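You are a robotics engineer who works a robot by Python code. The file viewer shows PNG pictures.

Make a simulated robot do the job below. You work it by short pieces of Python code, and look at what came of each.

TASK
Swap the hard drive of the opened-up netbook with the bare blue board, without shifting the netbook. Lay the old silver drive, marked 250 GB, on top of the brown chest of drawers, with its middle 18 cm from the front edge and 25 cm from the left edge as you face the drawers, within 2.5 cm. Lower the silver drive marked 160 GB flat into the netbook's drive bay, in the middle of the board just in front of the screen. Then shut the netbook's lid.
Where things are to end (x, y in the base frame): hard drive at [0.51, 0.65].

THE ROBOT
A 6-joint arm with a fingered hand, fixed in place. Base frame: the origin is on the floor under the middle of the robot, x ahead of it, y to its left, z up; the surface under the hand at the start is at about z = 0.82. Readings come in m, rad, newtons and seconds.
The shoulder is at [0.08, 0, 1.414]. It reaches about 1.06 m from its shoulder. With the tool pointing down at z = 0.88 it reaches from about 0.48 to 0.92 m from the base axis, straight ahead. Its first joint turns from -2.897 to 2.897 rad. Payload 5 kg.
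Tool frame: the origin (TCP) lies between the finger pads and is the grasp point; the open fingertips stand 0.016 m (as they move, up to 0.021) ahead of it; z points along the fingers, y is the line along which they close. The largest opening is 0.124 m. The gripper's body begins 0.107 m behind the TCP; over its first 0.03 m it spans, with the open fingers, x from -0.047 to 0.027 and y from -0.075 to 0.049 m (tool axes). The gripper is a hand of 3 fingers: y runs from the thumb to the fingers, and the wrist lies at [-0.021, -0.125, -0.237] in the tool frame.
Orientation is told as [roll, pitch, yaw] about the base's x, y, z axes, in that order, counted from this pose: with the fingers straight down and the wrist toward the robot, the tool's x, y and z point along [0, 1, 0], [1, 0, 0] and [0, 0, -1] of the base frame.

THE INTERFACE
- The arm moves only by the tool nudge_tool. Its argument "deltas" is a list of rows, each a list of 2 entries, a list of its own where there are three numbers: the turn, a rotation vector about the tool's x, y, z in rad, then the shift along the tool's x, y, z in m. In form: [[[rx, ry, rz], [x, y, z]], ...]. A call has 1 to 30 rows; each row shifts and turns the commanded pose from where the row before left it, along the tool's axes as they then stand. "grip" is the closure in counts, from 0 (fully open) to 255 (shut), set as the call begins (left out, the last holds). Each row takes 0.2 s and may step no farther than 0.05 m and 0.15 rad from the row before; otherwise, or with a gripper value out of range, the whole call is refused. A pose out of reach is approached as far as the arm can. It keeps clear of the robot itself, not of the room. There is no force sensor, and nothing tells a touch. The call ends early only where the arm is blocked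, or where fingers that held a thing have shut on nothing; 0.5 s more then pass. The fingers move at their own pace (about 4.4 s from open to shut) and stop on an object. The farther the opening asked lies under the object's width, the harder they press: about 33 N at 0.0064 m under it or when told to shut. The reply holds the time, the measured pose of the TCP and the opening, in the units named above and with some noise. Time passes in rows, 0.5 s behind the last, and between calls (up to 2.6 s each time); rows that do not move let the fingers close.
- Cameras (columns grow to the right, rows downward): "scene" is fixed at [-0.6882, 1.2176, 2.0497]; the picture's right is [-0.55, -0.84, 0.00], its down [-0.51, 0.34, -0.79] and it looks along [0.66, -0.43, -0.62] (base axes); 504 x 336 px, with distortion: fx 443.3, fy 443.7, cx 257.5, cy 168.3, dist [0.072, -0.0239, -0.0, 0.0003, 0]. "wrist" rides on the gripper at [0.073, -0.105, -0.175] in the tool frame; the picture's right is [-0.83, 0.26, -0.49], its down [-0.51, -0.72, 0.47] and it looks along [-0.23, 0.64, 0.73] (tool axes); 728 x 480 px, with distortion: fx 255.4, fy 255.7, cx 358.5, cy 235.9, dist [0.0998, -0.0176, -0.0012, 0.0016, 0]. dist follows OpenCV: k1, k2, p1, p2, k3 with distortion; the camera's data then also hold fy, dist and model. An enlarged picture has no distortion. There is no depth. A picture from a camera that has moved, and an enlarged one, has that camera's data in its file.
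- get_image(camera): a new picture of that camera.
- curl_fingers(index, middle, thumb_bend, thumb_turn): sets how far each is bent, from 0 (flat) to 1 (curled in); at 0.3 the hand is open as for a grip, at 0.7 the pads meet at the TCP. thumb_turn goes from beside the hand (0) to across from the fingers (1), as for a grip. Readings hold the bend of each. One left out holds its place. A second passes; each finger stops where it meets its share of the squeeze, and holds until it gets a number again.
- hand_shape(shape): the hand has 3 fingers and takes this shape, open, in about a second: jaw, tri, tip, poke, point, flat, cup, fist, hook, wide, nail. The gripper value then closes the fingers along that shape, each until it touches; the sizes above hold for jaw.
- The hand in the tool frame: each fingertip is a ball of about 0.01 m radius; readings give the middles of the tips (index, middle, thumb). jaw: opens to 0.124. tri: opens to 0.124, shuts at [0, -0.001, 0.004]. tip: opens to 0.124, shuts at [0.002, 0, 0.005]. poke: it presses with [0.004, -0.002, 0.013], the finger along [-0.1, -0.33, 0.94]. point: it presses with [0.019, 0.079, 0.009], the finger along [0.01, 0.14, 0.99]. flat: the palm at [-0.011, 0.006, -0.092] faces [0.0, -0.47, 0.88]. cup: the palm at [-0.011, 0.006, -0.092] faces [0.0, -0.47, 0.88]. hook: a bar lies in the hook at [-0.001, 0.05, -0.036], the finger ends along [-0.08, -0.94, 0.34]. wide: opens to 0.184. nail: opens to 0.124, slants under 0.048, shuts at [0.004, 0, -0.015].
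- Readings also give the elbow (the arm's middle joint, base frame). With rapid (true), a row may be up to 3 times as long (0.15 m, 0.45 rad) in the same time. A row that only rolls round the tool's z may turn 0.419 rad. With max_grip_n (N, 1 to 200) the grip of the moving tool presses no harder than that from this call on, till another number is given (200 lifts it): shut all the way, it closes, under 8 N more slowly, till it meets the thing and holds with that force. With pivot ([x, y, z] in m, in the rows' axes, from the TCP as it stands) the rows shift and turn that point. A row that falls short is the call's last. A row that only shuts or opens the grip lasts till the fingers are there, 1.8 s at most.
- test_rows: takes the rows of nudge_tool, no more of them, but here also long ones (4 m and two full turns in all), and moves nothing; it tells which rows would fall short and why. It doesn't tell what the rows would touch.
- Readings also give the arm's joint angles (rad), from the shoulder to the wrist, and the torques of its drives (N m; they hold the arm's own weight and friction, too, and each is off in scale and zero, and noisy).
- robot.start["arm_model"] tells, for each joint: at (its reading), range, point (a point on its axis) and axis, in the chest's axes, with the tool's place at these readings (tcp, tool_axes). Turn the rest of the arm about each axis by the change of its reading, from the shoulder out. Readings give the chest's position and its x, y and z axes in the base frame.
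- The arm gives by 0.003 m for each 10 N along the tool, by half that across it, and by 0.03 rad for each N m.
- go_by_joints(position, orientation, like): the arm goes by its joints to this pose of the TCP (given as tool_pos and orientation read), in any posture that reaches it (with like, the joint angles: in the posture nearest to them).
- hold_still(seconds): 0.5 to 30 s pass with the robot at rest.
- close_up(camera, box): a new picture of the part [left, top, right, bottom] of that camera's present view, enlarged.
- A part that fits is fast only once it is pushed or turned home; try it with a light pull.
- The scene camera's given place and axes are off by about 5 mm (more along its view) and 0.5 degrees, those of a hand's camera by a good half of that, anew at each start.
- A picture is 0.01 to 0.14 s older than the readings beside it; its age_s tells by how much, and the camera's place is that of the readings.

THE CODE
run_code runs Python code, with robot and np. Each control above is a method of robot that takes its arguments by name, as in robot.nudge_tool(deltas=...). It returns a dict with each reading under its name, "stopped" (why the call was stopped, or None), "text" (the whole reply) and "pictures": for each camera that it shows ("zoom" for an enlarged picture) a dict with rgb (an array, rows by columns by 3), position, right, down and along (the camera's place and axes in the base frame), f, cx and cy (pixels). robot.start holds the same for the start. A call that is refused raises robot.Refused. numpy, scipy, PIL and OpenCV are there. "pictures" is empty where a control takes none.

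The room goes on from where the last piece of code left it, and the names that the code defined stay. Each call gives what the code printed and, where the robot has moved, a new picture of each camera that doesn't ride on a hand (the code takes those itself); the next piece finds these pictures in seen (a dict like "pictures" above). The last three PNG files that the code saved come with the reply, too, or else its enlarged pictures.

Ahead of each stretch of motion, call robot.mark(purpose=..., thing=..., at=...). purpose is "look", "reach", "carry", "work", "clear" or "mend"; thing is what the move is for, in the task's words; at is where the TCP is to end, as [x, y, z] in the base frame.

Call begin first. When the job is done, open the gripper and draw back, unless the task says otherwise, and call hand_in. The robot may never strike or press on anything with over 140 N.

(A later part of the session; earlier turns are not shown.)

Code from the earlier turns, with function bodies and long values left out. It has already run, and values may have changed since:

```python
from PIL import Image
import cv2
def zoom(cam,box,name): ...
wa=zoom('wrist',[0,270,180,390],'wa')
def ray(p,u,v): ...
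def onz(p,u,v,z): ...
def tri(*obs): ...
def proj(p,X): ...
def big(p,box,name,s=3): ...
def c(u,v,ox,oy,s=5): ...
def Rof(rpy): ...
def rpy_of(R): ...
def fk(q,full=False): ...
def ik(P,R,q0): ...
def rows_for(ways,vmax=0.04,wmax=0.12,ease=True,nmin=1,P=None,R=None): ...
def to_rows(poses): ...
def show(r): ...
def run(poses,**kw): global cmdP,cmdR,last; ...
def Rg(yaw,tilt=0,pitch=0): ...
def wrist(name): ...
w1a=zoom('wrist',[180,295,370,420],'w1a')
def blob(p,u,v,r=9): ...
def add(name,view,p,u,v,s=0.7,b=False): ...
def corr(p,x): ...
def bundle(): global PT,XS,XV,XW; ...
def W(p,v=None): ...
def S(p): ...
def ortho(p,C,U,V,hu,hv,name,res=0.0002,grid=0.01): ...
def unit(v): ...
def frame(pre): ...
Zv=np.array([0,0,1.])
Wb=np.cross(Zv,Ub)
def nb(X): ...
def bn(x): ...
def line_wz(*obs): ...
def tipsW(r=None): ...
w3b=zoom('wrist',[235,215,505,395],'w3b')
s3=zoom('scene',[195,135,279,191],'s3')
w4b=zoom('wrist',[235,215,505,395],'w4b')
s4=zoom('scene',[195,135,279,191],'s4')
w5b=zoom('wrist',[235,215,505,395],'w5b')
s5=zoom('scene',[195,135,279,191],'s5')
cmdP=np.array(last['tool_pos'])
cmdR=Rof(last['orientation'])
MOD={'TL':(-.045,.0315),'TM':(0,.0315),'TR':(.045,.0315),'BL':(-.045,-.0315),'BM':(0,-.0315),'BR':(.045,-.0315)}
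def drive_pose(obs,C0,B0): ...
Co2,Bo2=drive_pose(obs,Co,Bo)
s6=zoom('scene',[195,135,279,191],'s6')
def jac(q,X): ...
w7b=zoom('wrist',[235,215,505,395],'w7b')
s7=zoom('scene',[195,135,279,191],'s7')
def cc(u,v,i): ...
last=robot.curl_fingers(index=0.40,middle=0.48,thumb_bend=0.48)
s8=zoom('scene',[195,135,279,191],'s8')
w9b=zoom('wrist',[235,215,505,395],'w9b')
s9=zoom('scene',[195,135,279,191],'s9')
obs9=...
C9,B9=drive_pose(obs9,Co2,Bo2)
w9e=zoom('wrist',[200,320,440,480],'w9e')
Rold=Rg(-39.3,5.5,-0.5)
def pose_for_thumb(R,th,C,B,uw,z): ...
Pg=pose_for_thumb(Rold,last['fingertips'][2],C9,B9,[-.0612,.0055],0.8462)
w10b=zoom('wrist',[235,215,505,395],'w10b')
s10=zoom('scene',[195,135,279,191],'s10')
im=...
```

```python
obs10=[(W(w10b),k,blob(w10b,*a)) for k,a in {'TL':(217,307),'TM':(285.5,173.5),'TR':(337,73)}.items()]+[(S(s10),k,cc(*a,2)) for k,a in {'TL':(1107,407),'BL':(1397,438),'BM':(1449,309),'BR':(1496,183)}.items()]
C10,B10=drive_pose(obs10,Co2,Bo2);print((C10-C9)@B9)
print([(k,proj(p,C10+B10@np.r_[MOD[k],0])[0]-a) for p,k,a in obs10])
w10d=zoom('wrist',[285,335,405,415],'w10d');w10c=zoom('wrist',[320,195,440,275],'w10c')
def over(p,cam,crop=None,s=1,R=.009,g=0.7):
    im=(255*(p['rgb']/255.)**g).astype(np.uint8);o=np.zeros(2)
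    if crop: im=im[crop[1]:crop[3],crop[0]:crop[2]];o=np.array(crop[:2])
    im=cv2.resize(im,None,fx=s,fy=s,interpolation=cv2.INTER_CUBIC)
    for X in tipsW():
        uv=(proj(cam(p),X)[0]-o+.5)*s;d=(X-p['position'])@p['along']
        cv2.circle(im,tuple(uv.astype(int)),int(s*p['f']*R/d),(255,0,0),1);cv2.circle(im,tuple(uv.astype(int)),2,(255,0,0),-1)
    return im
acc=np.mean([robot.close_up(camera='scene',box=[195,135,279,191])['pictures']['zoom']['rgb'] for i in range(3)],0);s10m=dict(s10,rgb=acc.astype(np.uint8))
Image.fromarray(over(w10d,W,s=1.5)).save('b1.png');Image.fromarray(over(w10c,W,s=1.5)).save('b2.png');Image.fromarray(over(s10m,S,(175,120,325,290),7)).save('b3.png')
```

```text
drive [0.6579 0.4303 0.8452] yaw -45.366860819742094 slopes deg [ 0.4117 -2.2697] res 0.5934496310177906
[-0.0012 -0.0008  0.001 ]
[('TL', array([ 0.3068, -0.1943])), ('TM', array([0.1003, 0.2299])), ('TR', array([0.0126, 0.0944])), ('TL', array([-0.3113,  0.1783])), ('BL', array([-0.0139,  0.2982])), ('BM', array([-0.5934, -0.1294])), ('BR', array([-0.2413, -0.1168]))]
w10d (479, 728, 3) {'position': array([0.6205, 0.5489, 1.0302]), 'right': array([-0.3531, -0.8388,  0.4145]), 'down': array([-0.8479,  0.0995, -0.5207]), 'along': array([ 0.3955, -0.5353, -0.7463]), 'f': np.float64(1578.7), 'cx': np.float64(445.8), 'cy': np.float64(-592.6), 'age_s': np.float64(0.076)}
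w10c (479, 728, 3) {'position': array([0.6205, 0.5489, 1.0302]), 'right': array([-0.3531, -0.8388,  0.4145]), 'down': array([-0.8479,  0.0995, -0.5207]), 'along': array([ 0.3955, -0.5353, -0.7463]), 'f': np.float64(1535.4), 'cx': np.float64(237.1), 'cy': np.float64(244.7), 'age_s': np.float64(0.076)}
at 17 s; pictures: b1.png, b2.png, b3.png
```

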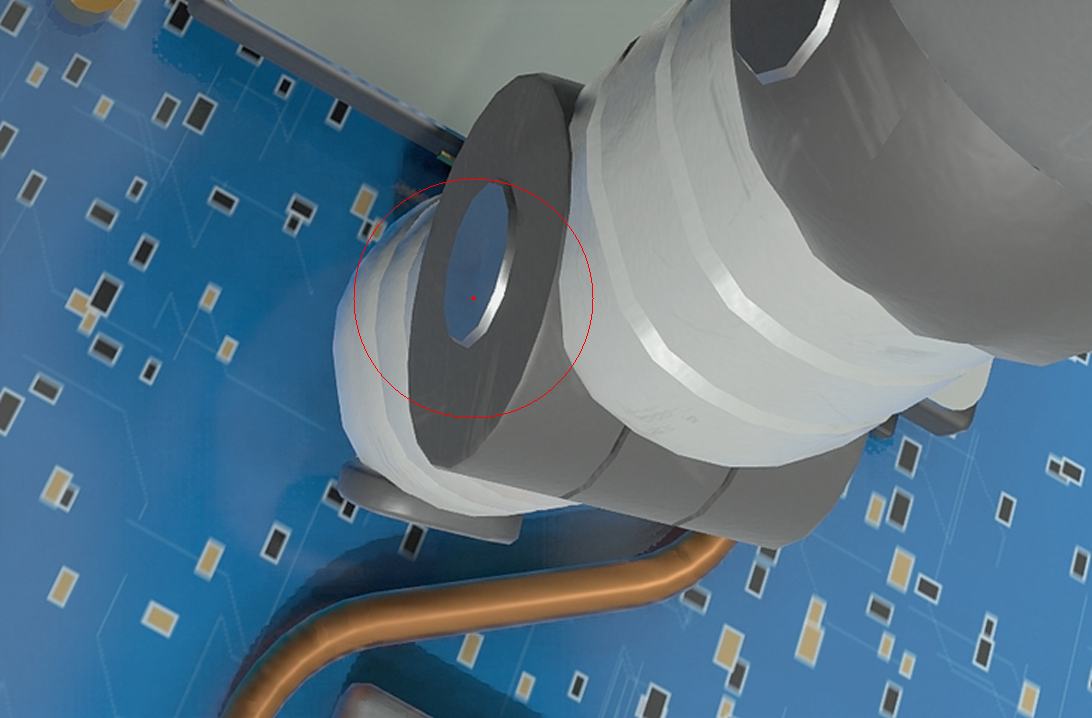

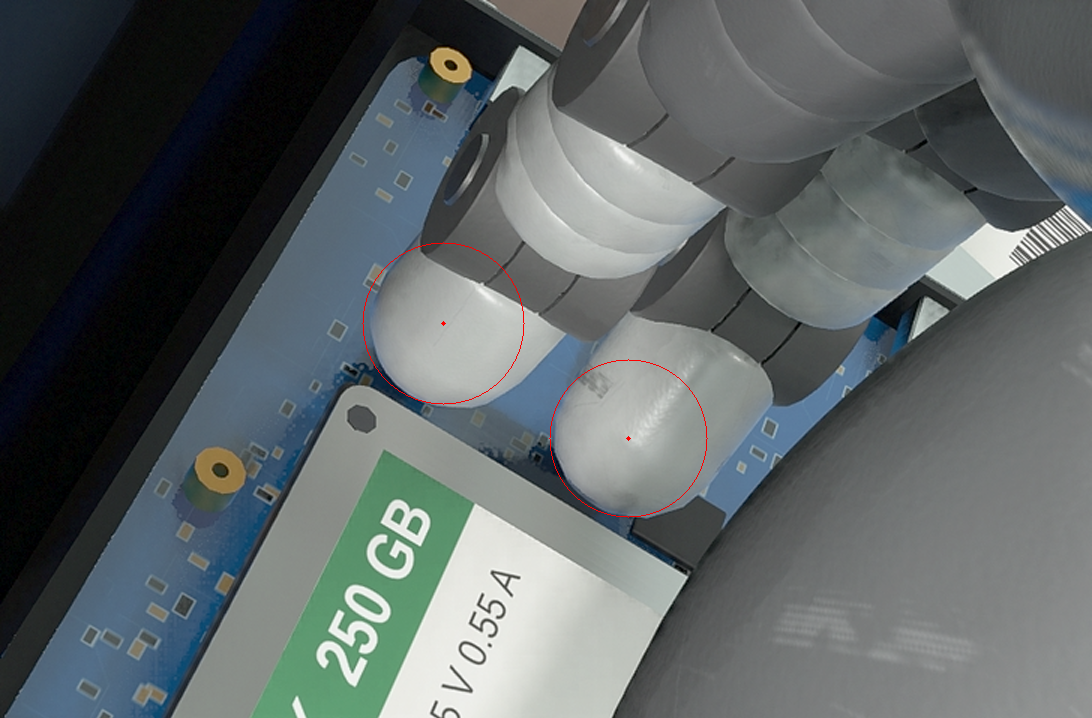

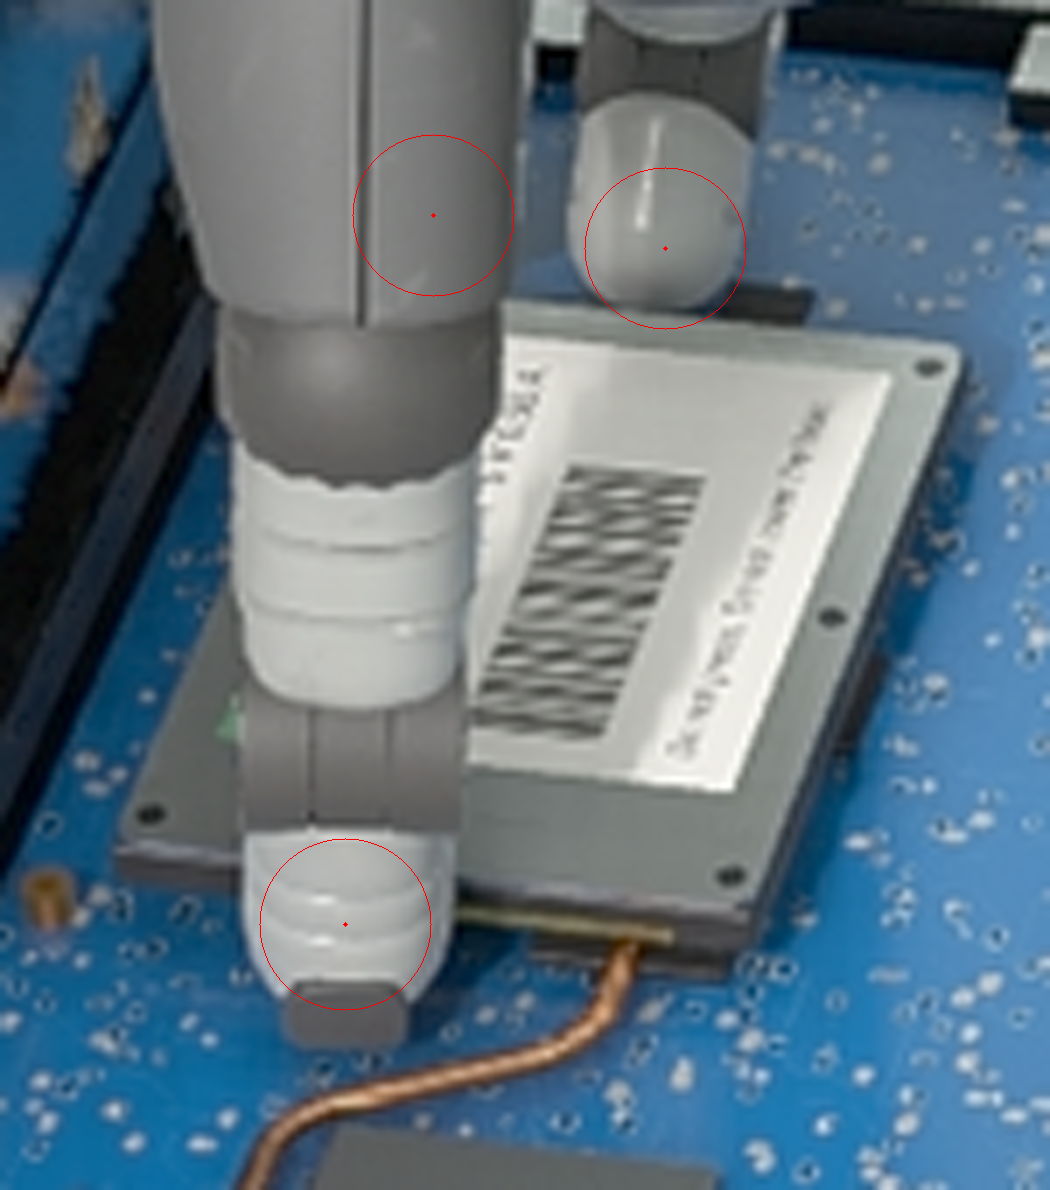

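```python
def rel(X,C=None,B=None): return (X-C10)@B10
for n,a,b in [('nail',(w10d,428,510),(346,1015)),('thumb ball',(w10d,468,345),(345,935)),('middle',(w10c,634,438),(652,230))]:
    X,e=tri((W(a[0]),*c(a[1],a[2],0,0,1.5)),(S(s10),*c(*b,175,120,7)));print(n,rel(X),e)
print('k1',rel(tri((W(w10b),166,312),(S(s10),*c(47,890,175,120,7)))[0]))
print('pipe bend',rel(tri((W(w10d),*c(335,635,0,0,1.5)),(S(s10),*c(295,1115,175,120,7)))[0]))
for cen in [(-.075,.024),(-.045,-.06),(-.10,.025)]:
    out=[]
    for h in np.arange(.006,.017,.001):
        Cc=C10+B10@[cen[0],cen[1],-h]
        a=ortho(W(w9e),Cc,B10[:,0],B10[:,1],.012,.011,'/tmp/a',grid=0)[...,0].astype(np.float32);b=ortho(S(s10m),Cc,B10[:,0],B10[:,1],.012,.011,'/tmp/b',grid=0)[...,0].astype(np.float32)
        a=cv2.GaussianBlur(a,(0,0),3)-cv2.GaussianBlur(a,(0,0),12);b=cv2.GaussianBlur(b,(0,0),2)-cv2.GaussianBlur(b,(0,0),12)
        m=cv2.matchTemplate(b,a[15:-15,15:-15],cv2.TM_CCOEFF_NORMED);_,mx,_,l=cv2.minMaxLoc(m);out.append((round(float(h),3),l[0]-15,l[1]-15,round(mx,2)))
    print(cen,out)
```

```text
nail [-0.073   0.0029 -0.0007] [0.0002382706606692029, 0.00023827066066949175]
thumb ball [-0.0629  0.0053  0.0016] [0.00012262472015216167, 0.0001226247201521892]
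middle [0.0622 0.0034 0.0011] [0.00026859776802173603, 0.0002685977680217599]
k1 [-0.0501  0.0419 -0.0075]
pipe bend [-0.0822  0.0053 -0.0064]
(-0.075, 0.024) [(0.006, -15, 15, 0.38), (0.007, -15, 13, 0.88), (0.008, -12, 11, 0.95), (0.009, -7, 9, 0.95), (0.01, -2, 7, 0.95), (0.011, 3, 4, 0.95), (0.012, 8, 2, 0.94), (0.013, 13, -1, 0.94), (0.014, 15, -3, 0.83), (0.015, -2, 13, 0.34), (0.016, 3, 11, 0.34)]
(-0.045, -0.06) [(0.006, -15, 15, 0.22), (0.007, -15, 15, 0.88), (0.008, -11, 13, 0.94), (0.009, -7, 9, 0.95), (0.01, -3, 5, 0.94), (0.011, 2, 1, 0.94), (0.012, 6, -3, 0.94), (0.013, 10, -7, 0.94), (0.014, 15, -11, 0.94), (0.015, 15, -15, 0.71), (0.016, -4, -9, 0.2)]
(-0.1, 0.025) [(0.006, -15, 13, 0.23), (0.007, -15, 13, 0.83), (0.008, -12, 11, 0.95), (0.009, -7, 9, 0.94), (0.01, -1, 6, 0.95), (0.011, 4, 4, 0.95), (0.012, 10, 2, 0.94), (0.013, 15, -1, 0.94), (0.014, 15, -2, 0.56), (0.015, -15, -5, 0.06), (0.016, -14, -6, 0.07)]
at 17 s; pictures: a.png, b.png
```

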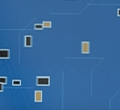

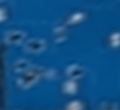

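```python
th=np.array([0,-.0628,.0045]);Tw=cmdP+cmdR@th+Zv*0.0006
Rold=Rg(-39.8,2.5,1.4)
run(rows_for([(Tw-Rold@th,Rold)],nmin=3,ease=False))
print((tipsW()-C9)@B9)
w11b=zoom('wrist',[235,215,505,395],'w11b');print(nb(W(w11b)['position']))
s11=zoom('scene',[195,135,279,191],'s11');w11c=zoom('wrist',[320,195,440,275],'w11c')
Image.fromarray(over(w11c,W,s=1.5)).save('b2.png');Image.fromarray(over(s11,S,(175,120,325,290),7)).save('b3.png');Image.fromarray(s11['rgb']).save('s11.png')
```

```text
{'stopped': None, 'time_s': 18.4, 'tool_pos': [0.669, 0.4366, 0.8481], 'orientation': [0.048, 0.01, -0.69], 'opening': 0.1039, 'bend': [0.36, 0.36, 0.37, 0.98], 'fingertips': [[0.0091, 0.0615, 0.005], [-0.0147, 0.0618, 0.0048], [-0.0001, -0.0631, 0.0037]], 'joint angles': [-0.801, 0.764, 0.0, 0.761, -0.635, -1.45, 1.562], 'joint torques': [0.69, 25.55, -1.85, 11.56, -0.2, -0.45, 0.07]}
err [ 0.0006 -0.0003  0.0034] [-0.0058 -0.0139  0.0035]
[[ 0.0623  0.0271 -0.0004]
 [ 0.0649  0.0036 -0.0025]
 [-0.0607  0.0052  0.0016]]
w11b (479, 728, 3) {'position': array([0.6297, 0.5538, 1.0298]), 'right': array([-0.3384, -0.8269,  0.4491]), 'down': array([-0.8681,  0.0901, -0.4882]), 'along': array([ 0.3632, -0.555 , -0.7483]), 'f': np.float64(699.9), 'cx': np.float64(335.4), 'cy': np.float64(57.0), 'age_s': np.float64(0.095)}
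[-0.111   0.0667  1.0283]
s11 (332, 504, 3) {'position': array([-0.6882,  1.2176,  2.0497]), 'right': array([-0.5494, -0.8355,  0.    ]), 'down': array([-0.5141,  0.338 , -0.7883]), 'along': array([ 0.6587, -0.4331, -0.6152]), 'f': np.float64(2630.5), 'cx': np.float64(373.5), 'cy': np.float64(197.1), 'age_s': np.float64(0.078)}
w11c (479, 728, 3) {'position': array([0.6297, 0.5538, 1.0298]), 'right': array([-0.3384, -0.8269,  0.4491]), 'down': array([-0.8681,  0.0901, -0.4882]), 'along': array([ 0.3632, -0.555 , -0.7483]), 'f': np.float64(1535.4), 'cx': np.float64(237.1), 'cy': np.float64(244.7), 'age_s': np.float64(0.095)}
at 18 s; pictures: scene, b2.png, b3.png, s11.png
```

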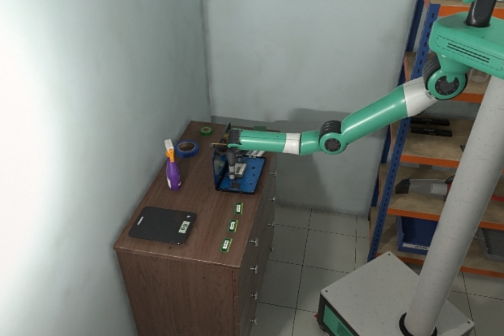

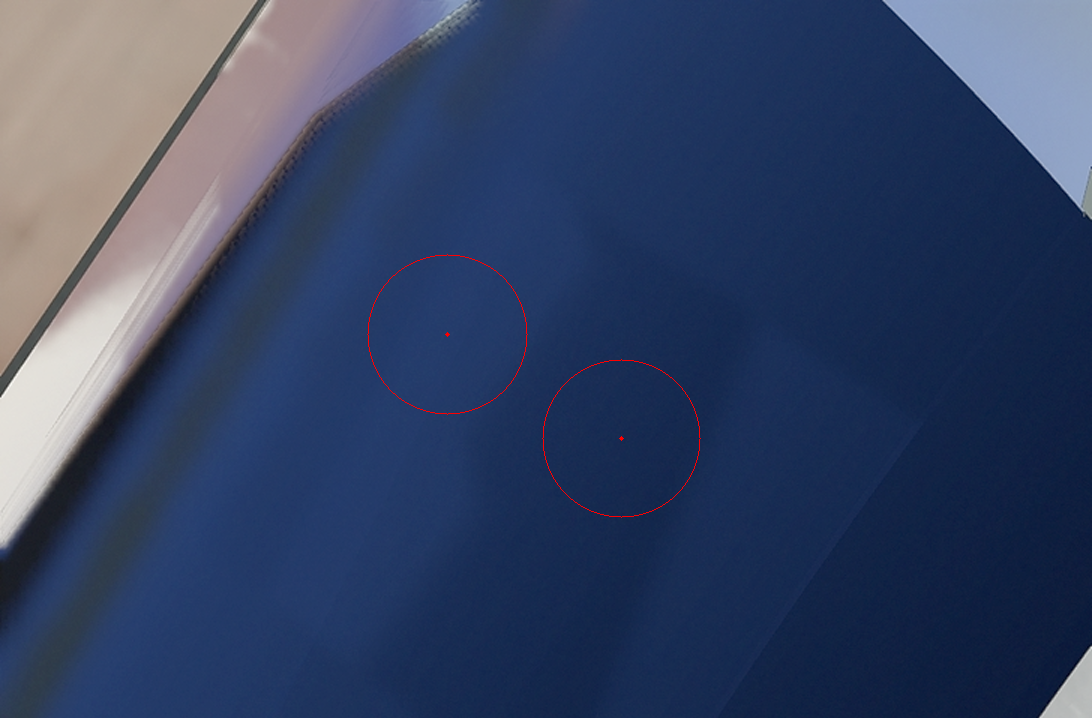

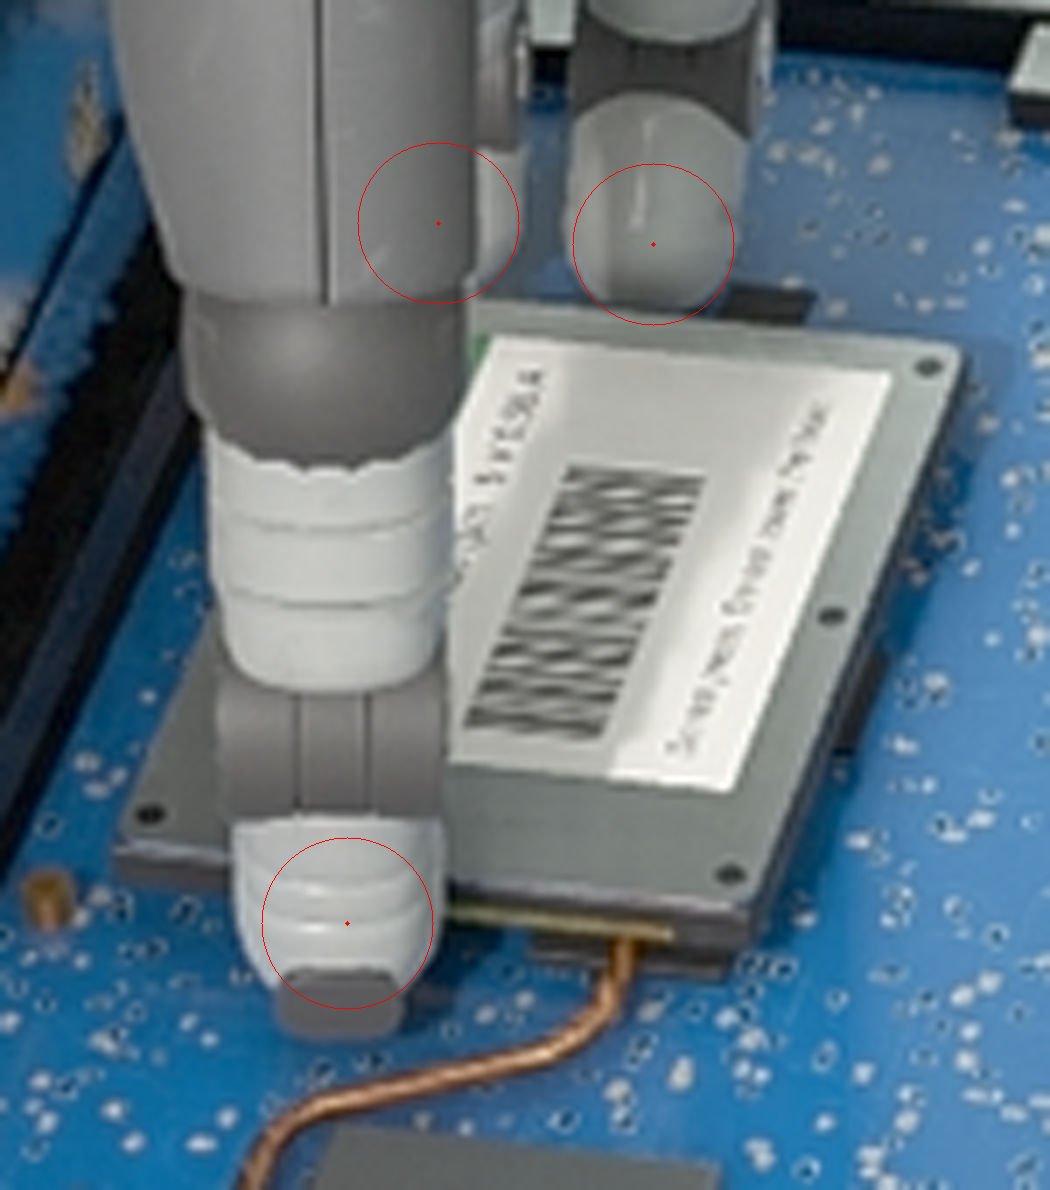

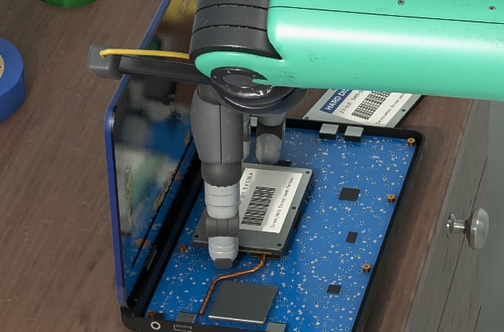

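```python
Tw=cmdP+cmdR@th+Zv*0.0007
Rold=Rg(-39.8,2.2,0.4)
run([(Tw-Rold@th,Rold)]*2)
run([(cmdP,cmdR)],grip=90,max_grip_n=16)
print((tipsW()-C9)@B9)
s12=zoom('scene',[195,135,279,191],'s12')
Image.fromarray(over(s12,S,(175,120,325,290),7)).save('b3.png')
```

```text
{'stopped': None, 'time_s': 19.0, 'tool_pos': [0.6695, 0.4373, 0.8481], 'orientation': [0.04, 0.001, -0.688], 'opening': 0.1044, 'bend': [0.36, 0.36, 0.37, 0.98], 'fingertips': [[0.0091, 0.0615, 0.005], [-0.0147, 0.0618, 0.0048], [-0.0001, -0.0631, 0.0037]], 'joint angles': [-0.805, 0.773, 0.0, 0.744, -0.646, -1.45, 1.564], 'joint torques': [1.77, 27.13, -2.29, 13.58, -0.74, -0.34, -0.13]}
err [0.0011 0.0003 0.0016] [-0.0026 -0.0056  0.0064]
{'stopped': None, 'time_s': 19.9, 'tool_pos': [0.6684, 0.4376, 0.8501], 'orientation': [0.04, 0.01, -0.691], 'opening': 0.095, 'bend': [0.4, 0.39, 0.4, 0.99], 'fingertips': [[0.0089, 0.0567, 0.005], [-0.0157, 0.058, 0.0045], [0.0004, -0.0581, 0.004]], 'joint angles': [-0.803, 0.773, 0.0, 0.749, -0.637, -1.454, 1.562], 'joint torques': [1.12, 27.21, -2.26, 13.11, -1.04, 0.13, -0.01]}
err [0.     0.0006 0.0036] [0.0032 0.0013 0.0034]
[[ 0.0564  0.0265  0.0016]
 [ 0.0601  0.0022 -0.0001]
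 [-0.0569  0.0065  0.0033]]
s12 (332, 504, 3) {'position': array([-0.6882,  1.2176,  2.0497]), 'right': array([-0.5494, -0.8355,  0.    ]), 'down': array([-0.5141,  0.338 , -0.7883]), 'along': array([ 0.6587, -0.4331, -0.6152]), 'f': np.float64(2630.5), 'cx': np.float64(373.5), 'cy': np.float64(197.1), 'age_s': np.float64(0.065)}
at 20 s; pictures: scene, s12.png, b3.png
```

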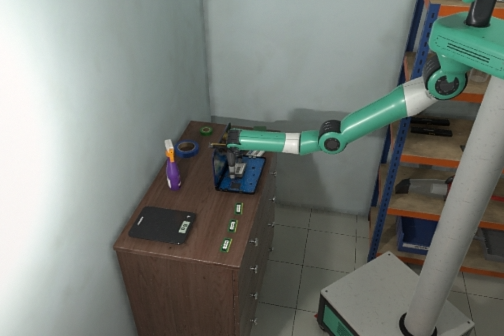

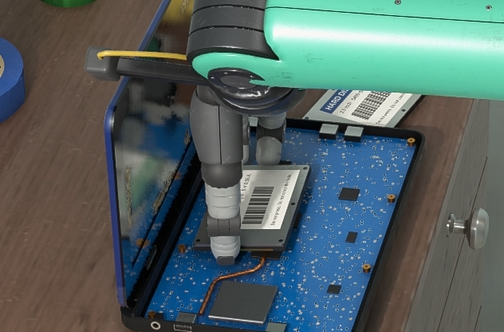

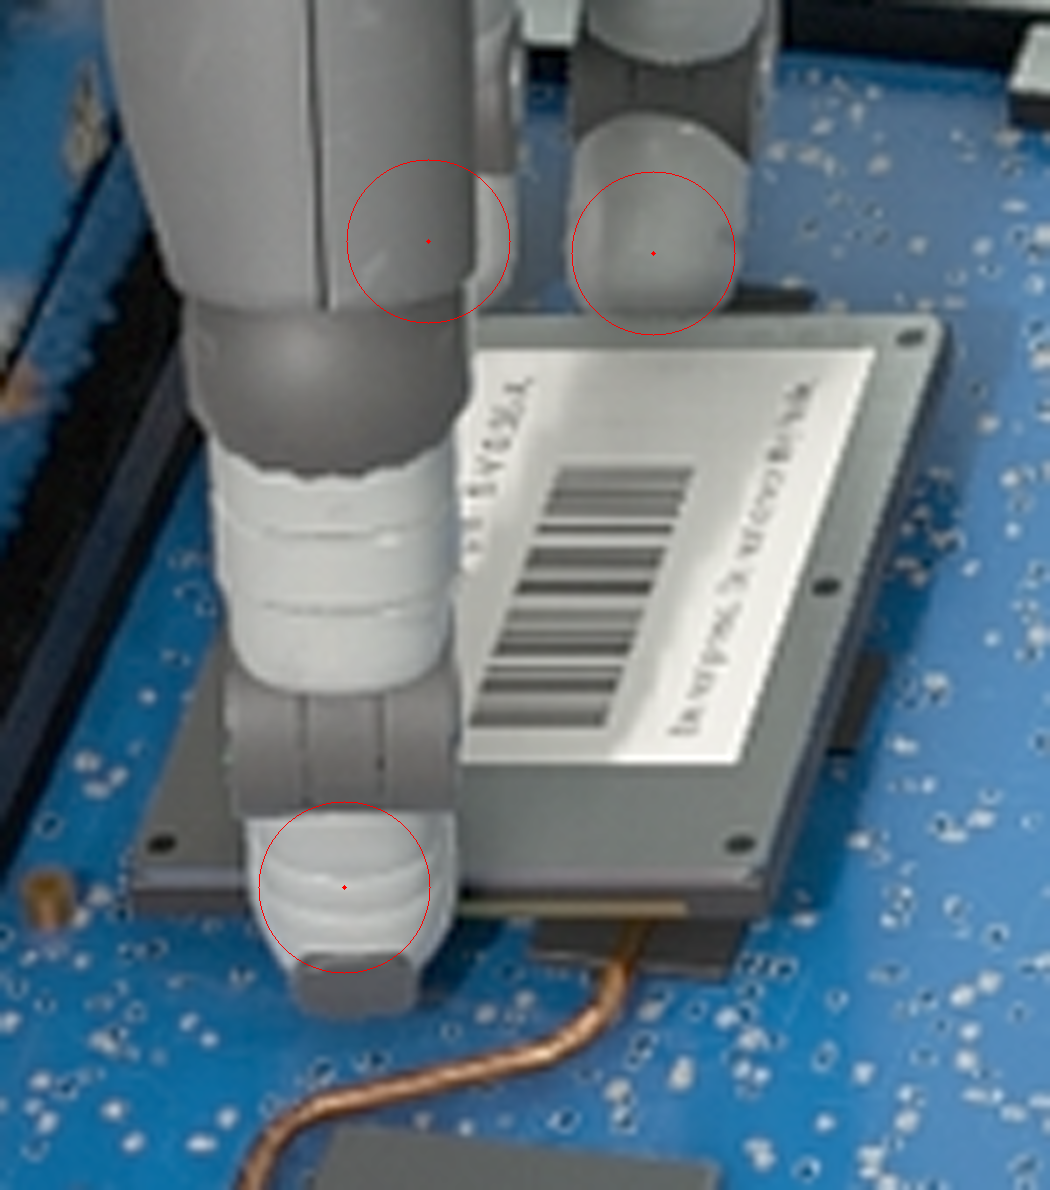

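```python
robot.mark(purpose='carry',thing='old silver drive marked 250 GB',at=[0.51,0.65,0.837])
run(rows_for([(cmdP+Zv*0.02-Wb*0.004,cmdR)],vmax=0.006))
print((tipsW()-C9)@B9)
s13=zoom('scene',[195,135,279,191],'s13')
w13=wrist('w13')
Image.fromarray(over(s13,S,(175,100,325,290),6)).save('b3.png')
```

```text
time_s: 21.1
tool_pos: [0.6661, 0.4358, 0.8645]
orientation: [0.04, 0.008, -0.691]
opening: 0.0766
shape: jaw
bend: [0.46, 0.44, 0.46, 0.99]
fingertips: [[0.0084, 0.0467, 0.0055], [-0.0154, 0.0503, 0.0048], [0.0001, -0.0461, 0.0041]]
joint angles: [-0.805, 0.752, 0.0, 0.829, -0.635, -1.503, 1.527]
joint torques: [1.35, 30.64, -2.08, 15.17, -1.53, 0.33, 0.06]
elbow: [0.2961, 0.2253, 1.1371]
joints allow a turn about the tool's z of: [0.349, -2.618]
chest position: [0.001, -0.0005, 1.4143]
chest axes: [[1.0, 0.0004, 0.0], [-0.0004, 1.0, 0.0], [0.0, 0.0, 1.0]]
stopped in row 5: the held thing left the tool; the commanded pose is now the measured one
{'stopped': 'stopped in row 5: the held thing left the tool; the commanded pose is now the measured one', 'time_s': 21.1, 'tool_pos': [0.6661, 0.4358, 0.8645], 'orientation': [0.04, 0.008, -0.691], 'opening': 0.0766, 'bend': [0.46, 0.44, 0.46, 0.99], 'fingertips': [[0.0084, 0.0467, 0.0055], [-0.0154, 0.0503, 0.0048], [0.0001, -0.0461, 0.0041]], 'joint angles': [-0.805, 0.752, 0.0, 0.829, -0.635, -1.503, 1.527], 'joint torques': [1.35, 30.64, -2.08, 15.17, -1.53, 0.33, 0.06]}
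err [ 0.0006  0.0016 -0.002 ] [ 0.0019 -0.0002  0.0034]
[[ 0.0463  0.0215  0.0155]
 [ 0.0522 -0.0018  0.0141]
 [-0.0452  0.0038  0.0172]]
s13 (332, 504, 3) {'position': array([-0.6882,  1.2176,  2.0497]), 'right': array([-0.5494, -0.8355,  0.    ]), 'down': array([-0.5141,  0.338 , -0.7883]), 'along': array([ 0.6587, -0.4331, -0.6152]), 'f': np.float64(2630.5), 'cx': np.float64(373.5), 'cy': np.float64(197.1), 'age_s': np.float64(0.077)}
at 21 s; pictures: scene, s13.png, w13.png, b3.png
```

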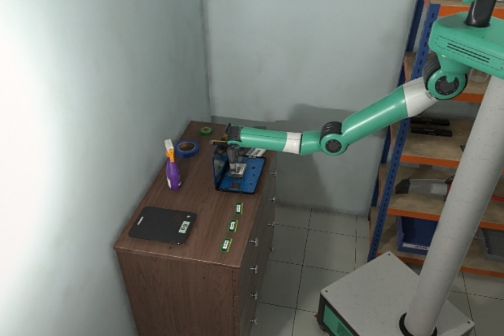

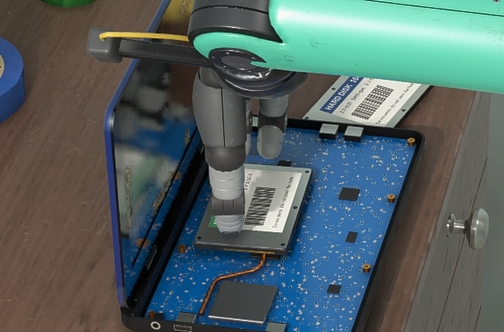

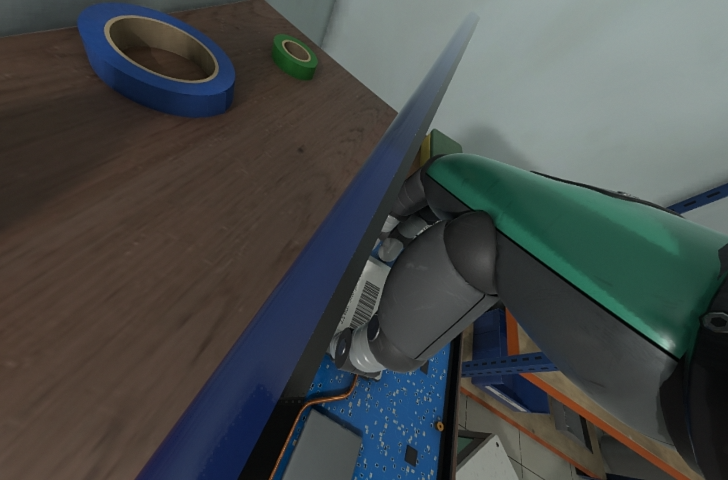

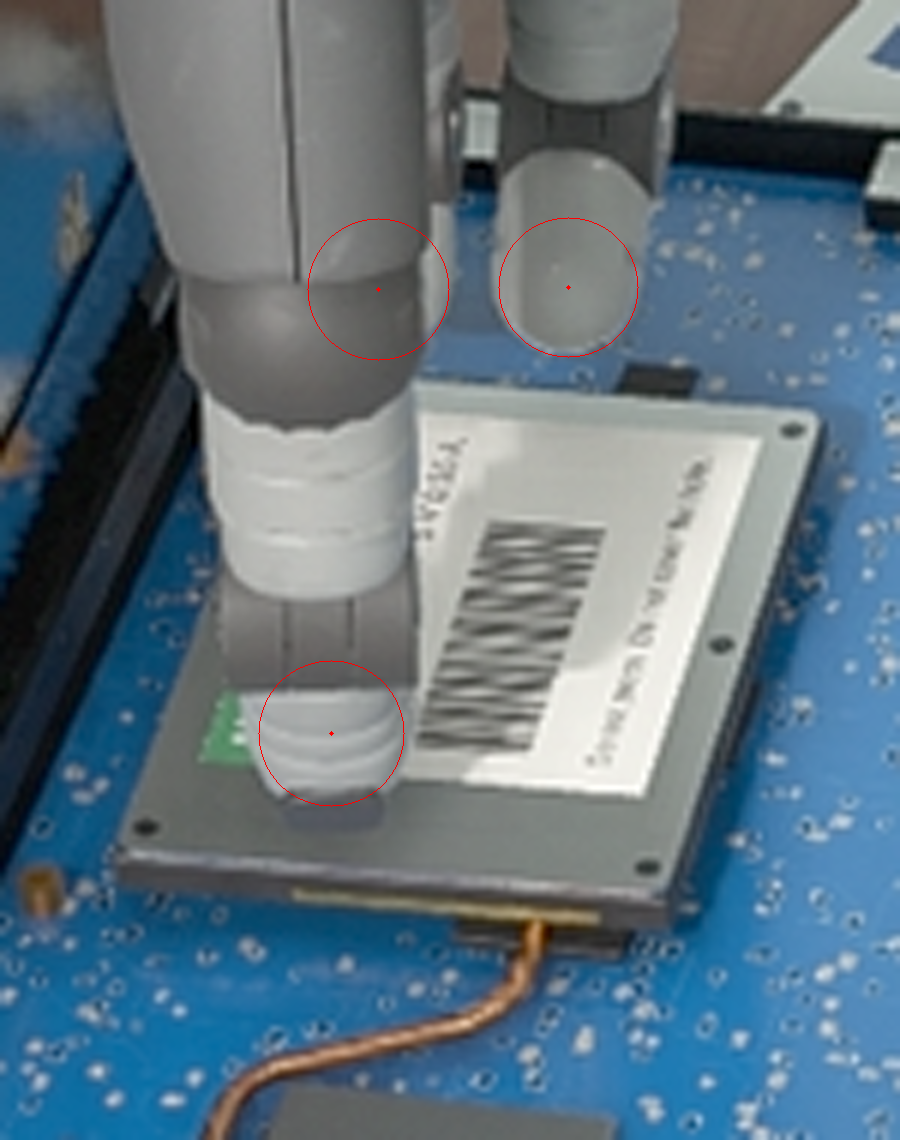

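```python
cmdP=np.array(last['tool_pos']);cmdR=Rof(last['orientation'])
L=[('free.35',w3b),('floor.37',w10b),('8N.39',w7b),('12N.42',w4b),('free.42',w9b),('free.45',w5b)]
def tile(L,crop,s,nc=3,g=.7):
    ims=[]
    for n,p in L:
        im=cv2.resize((255*(p['rgb'][crop[1]:crop[3],crop[0]:crop[2]]/255.)**g).astype(np.uint8),None,fx=s,fy=s,interpolation=cv2.INTER_CUBIC);cv2.putText(im,n,(5,20),0,.7,(255,255,0),2);ims.append(im)
    return np.vstack([np.hstack(ims[i:i+nc]) for i in range(0,len(ims),nc)])
Image.fromarray(tile(L,(215,279,415,479),2.5)).save('b1.png')
Image.fromarray(tile(L,(320,0,500,150),2.8)).save('b2.png')
Image.fromarray(tile([('free.35',s3),('floor',s10),('floor2',s11),('16N',s12),('8N',s7),('12N',s4)],(185,90,305,290),3.4,3,1)).save('b3.png')
```

```text
at 21 s; pictures: b1.png, b2.png, b3.png
```

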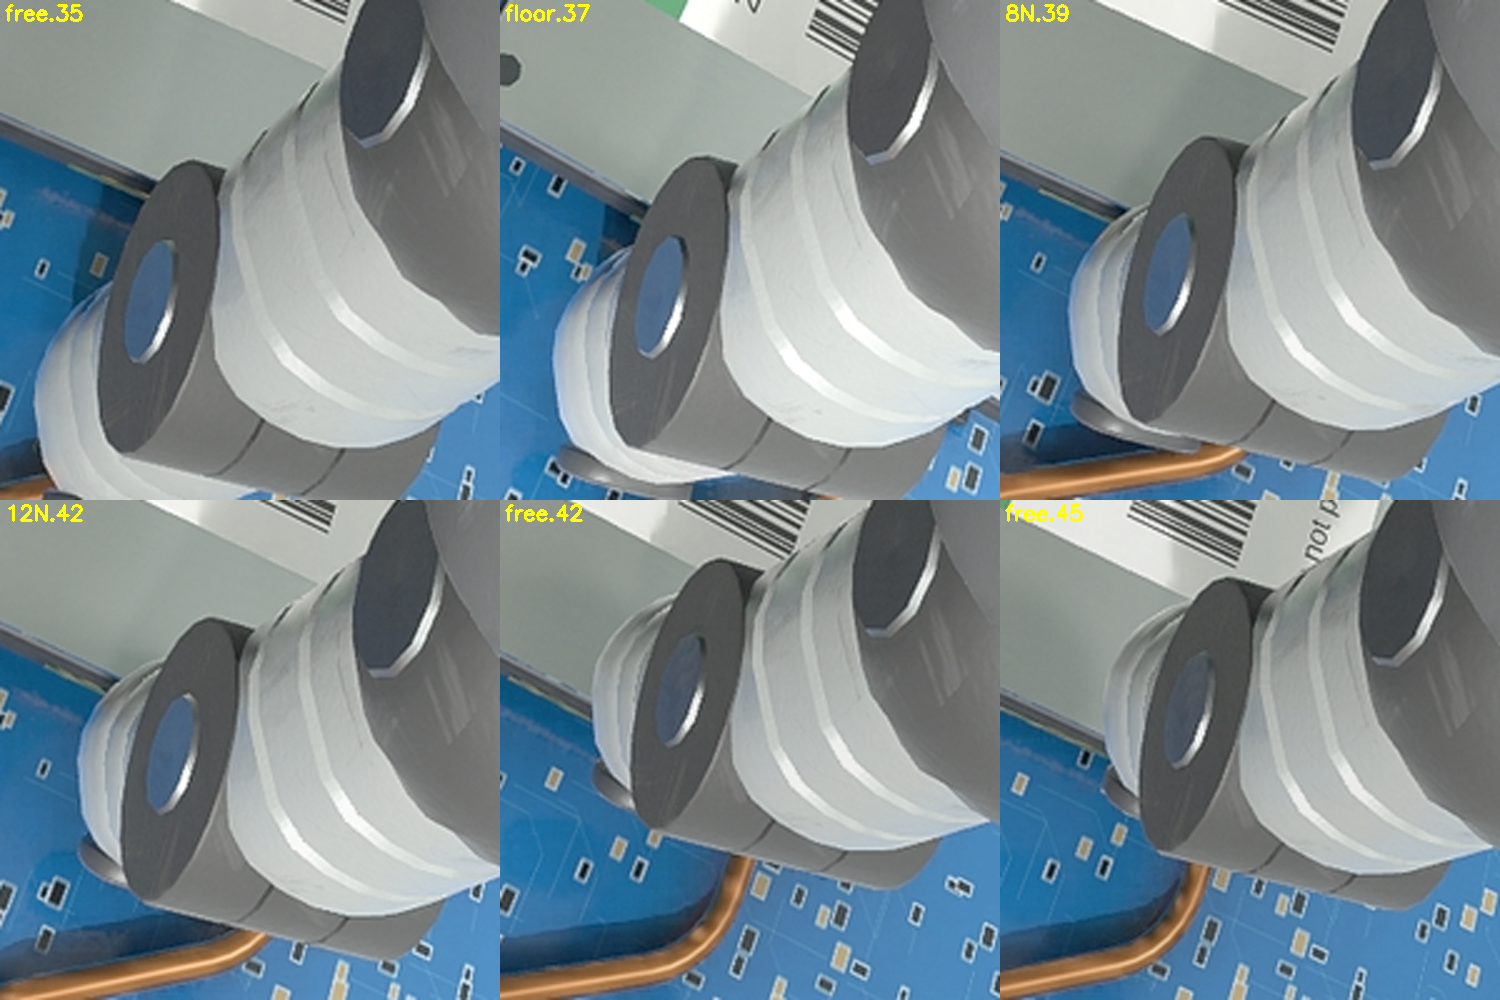

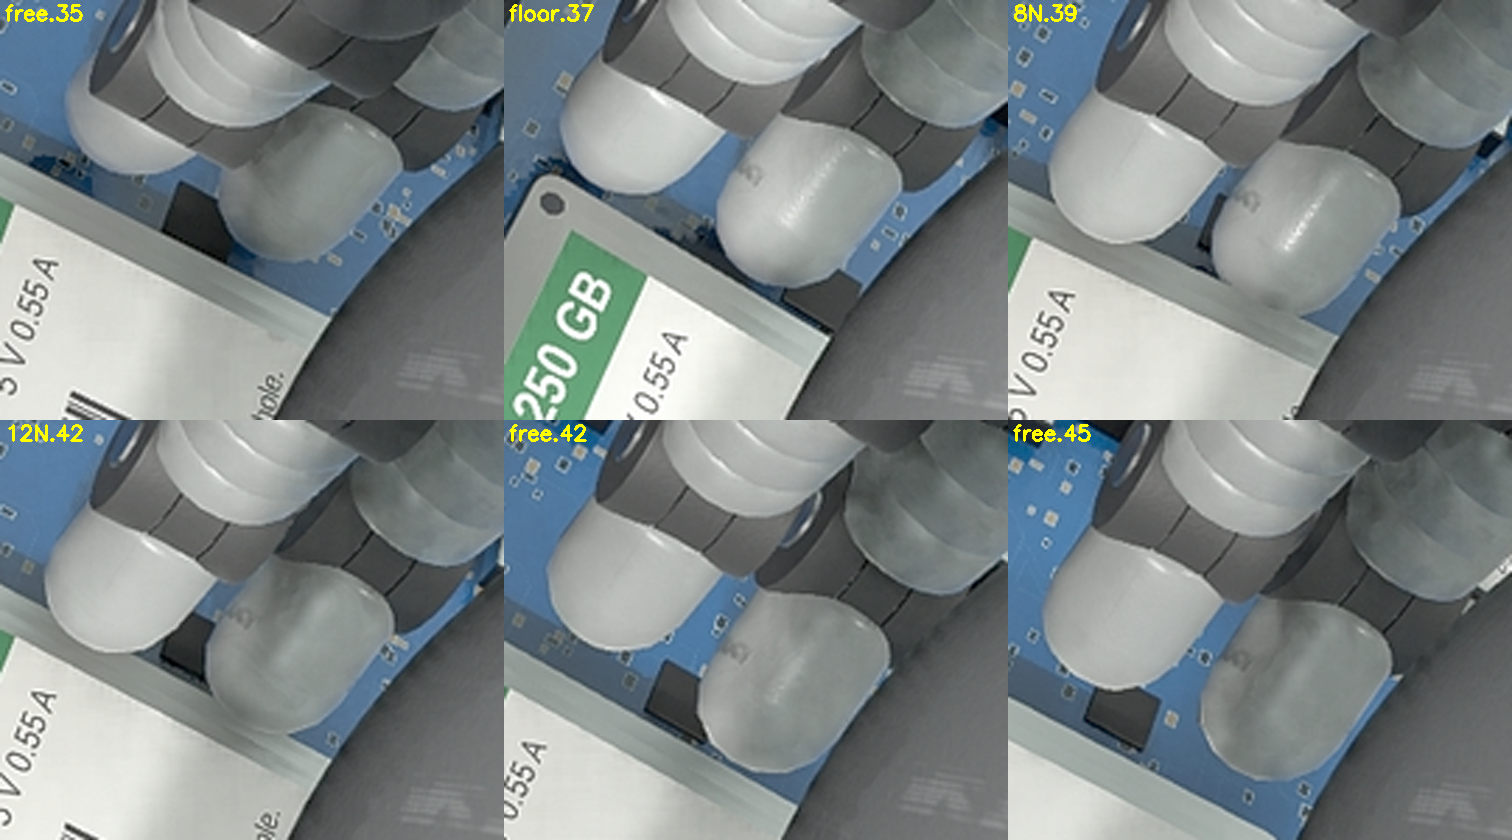

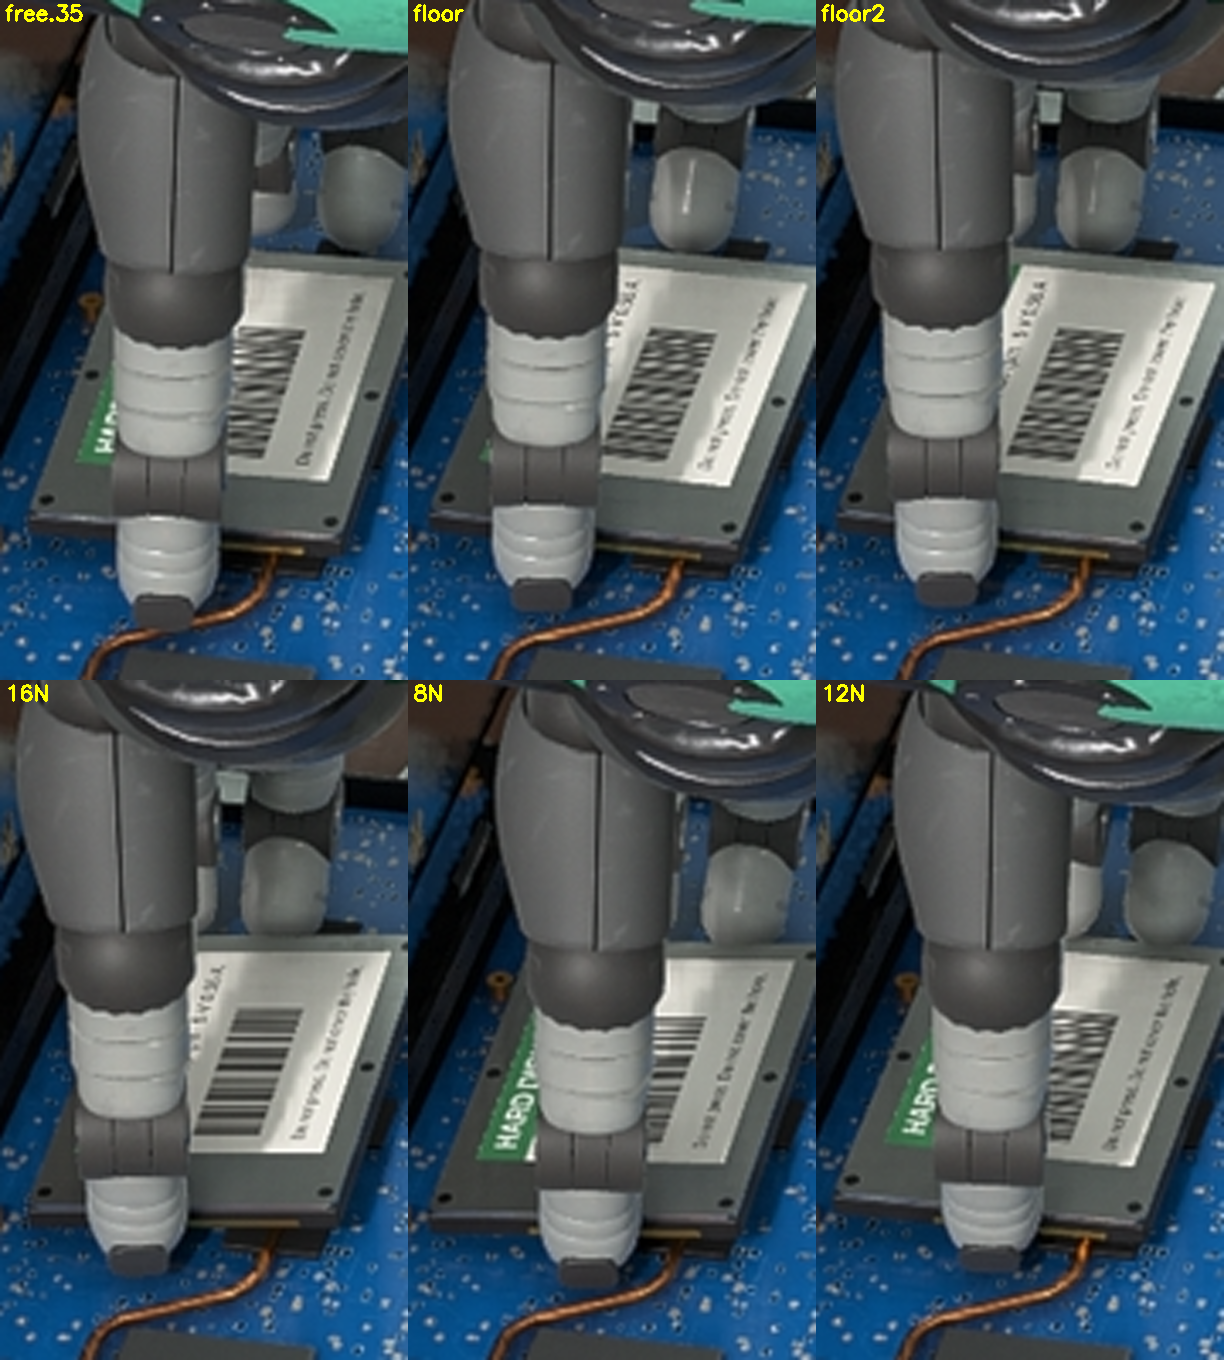

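```python
S_=[('s3',s3,[0.6581,0.4302,0.8503],[0.08,-0.023,-0.752]),('s4',s4,[0.6583,0.4308,0.8509],[0.081,-0.023,-0.752]),('s5',s5,[0.6557,0.4293,0.8734],[0.082,-0.022,-0.753]),
('s6',s6,[0.6586,0.4309,0.8486],[0.091,-0.018,-0.714]),('s7',s7,[0.6587,0.4322,0.8512],[0.098,-0.014,-0.712]),('s8',s8,[0.6586,0.4317,0.8508],[0.096,-0.014,-0.712]),('s9',s9,[0.6605,0.4317,0.8623],[0.093,-0.022,-0.713]),
('s10',s10,[0.6686,0.4369,0.8483],[0.093,-0.003,-0.687]),('s11',s11,[0.669,0.4366,0.8481],[0.048,0.01,-0.69]),('s12',s12,[0.6684,0.4376,0.8501],[0.04,0.01,-0.691]),('s13',s13,[0.6661,0.4358,0.8645],[0.04,0.008,-0.691])]
def up(p): return cv2.resize(p['rgb'],None,fx=5,fy=5,interpolation=cv2.INTER_CUBIC).astype(np.float32)
def find(tp,box,p,near,r=14):
    T=up(tp)[box[1]*5:box[3]*5,box[0]*5:box[2]*5];x0,y0=max(0,int(box[0]+near[0]-r)),max(0,int(box[1]+near[1]-r))
    I=up(p)[y0*5:(y0+box[3]-box[1]+2*r)*5,x0*5:(x0+box[2]-box[0]+2*r)*5];m=cv2.matchTemplate(I,T,cv2.TM_CCOEFF_NORMED);_,mx,_,l=cv2.minMaxLoc(m)
    return np.array([l[0]/5+x0-box[0],l[1]/5+y0-box[1]]),round(mx,2)
cube=np.array([0.0755,-0.112,-0.183]);ref=proj(S(s3),np.array(S_[0][2])+Rof(S_[0][3])@cube)[0]
for n,p,P,o in S_:
    pr=proj(S(p),np.array(P)+Rof(o)@cube)[0]-ref;ob,mx=find(s3,(110,56,128,72),p,pr)
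    print(n,'pred',pr.round(1),'seen',ob,mx,'diff',(ob-pr).round(1),'| front-left',find(s3,(340,255,380,285),p,(0,0),5)[0],'front-right',find(s3,(395,130,425,155),p,(0,0),5)[0],'rear-left',find(s3,(135,300,175,326),p,(0,0),5)[0],'lid',find(s3,(108,130,128,160),p,(0,0),5)[0],'knob',find(s3,(450,210,490,250),p,(0,0),5)[0])
```

```text
s3 pred [0. 0.] seen [0. 0.] 1.0 diff [0. 0.] | front-left [0. 0.] front-right [0. 0.] rear-left [0. 0.] lid [0. 0.] knob [0. 0.]
s4 pred [-0.7 -0.6] seen [-0.6 -1.2] 0.99 diff [ 0.1 -0.6] | front-left [0. 0.] front-right [0. 0.] rear-left [0. 0.] lid [0.2 1.2] knob [0. 0.]
s5 pred [  1.6 -27.6] seen [  1.  -27.2] 1.0 diff [-0.6  0.4] | front-left [0. 0.] front-right [0. 0.] rear-left [0. 0.] lid [0.  0.8] knob [0. 0.]
s6 pred [7.8 2.6] seen [10.6  1.8] 0.99 diff [ 2.8 -0.8] | front-left [0.4 3. ] front-right [0.4 1.6] rear-left [0.4 0.4] lid [ 5.  -0.2] knob [0. 0.]
s7 pred [ 8.2 -1.5] seen [ 9.8 -0.8] 0.99 diff [1.6 0.7] | front-left [0.  0.6] front-right [0.2 0.2] rear-left [0. 0.] lid [1.2 1.8] knob [0. 0.]
s8 pred [ 8.4 -1.1] seen [10.2 -0.6] 0.99 diff [1.8 0.5] | front-left [0.2 2.2] front-right [0.2 1. ] rear-left [0.2 0.2] lid [3.6 0.8] knob [0. 0.]
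s9 pred [  4.8 -14.1] seen [  8.4 -14.6] 0.99 diff [ 3.6 -0.5] | front-left [0. 0.] front-right [0. 0.] rear-left [ 0.  -0.2] lid [0.  1.2] knob [0. 0.]
s10 pred [-2.  -4.4] seen [-2.  -3.8] 0.99 diff [0.  0.6] | front-left [0.  0.6] front-right [0.2 0.2] rear-left [0. 0.] lid [0.8 0.4] knob [0. 0.]
s11 pred [-14.  -6.] seen [-15.4  -7.6] 0.98 diff [-1.4 -1.6] | front-left [0. 0.] front-right [0.2 0. ] rear-left [ 0.  -0.2] lid [0.  0.4] knob [0. 0.]
s12 pred [-17.3  -7.1] seen [-17.8  -5.8] 0.98 diff [-0.5  1.3] | front-left [0. 0.] front-right [0. 0.] rear-left [ 0.  -0.2] lid [0.  0.6] knob [0. 0.]
s13 pred [-14.6 -23.4] seen [-15.8 -24.6] 0.98 diff [-1.2 -1.2] | front-left [0. 0.] front-right [0.2 0. ] rear-left [-0.2 -0.2] lid [0. 1.] knob [0. 0.]
at 21 s; pictures: none, as the robot has not moved
```

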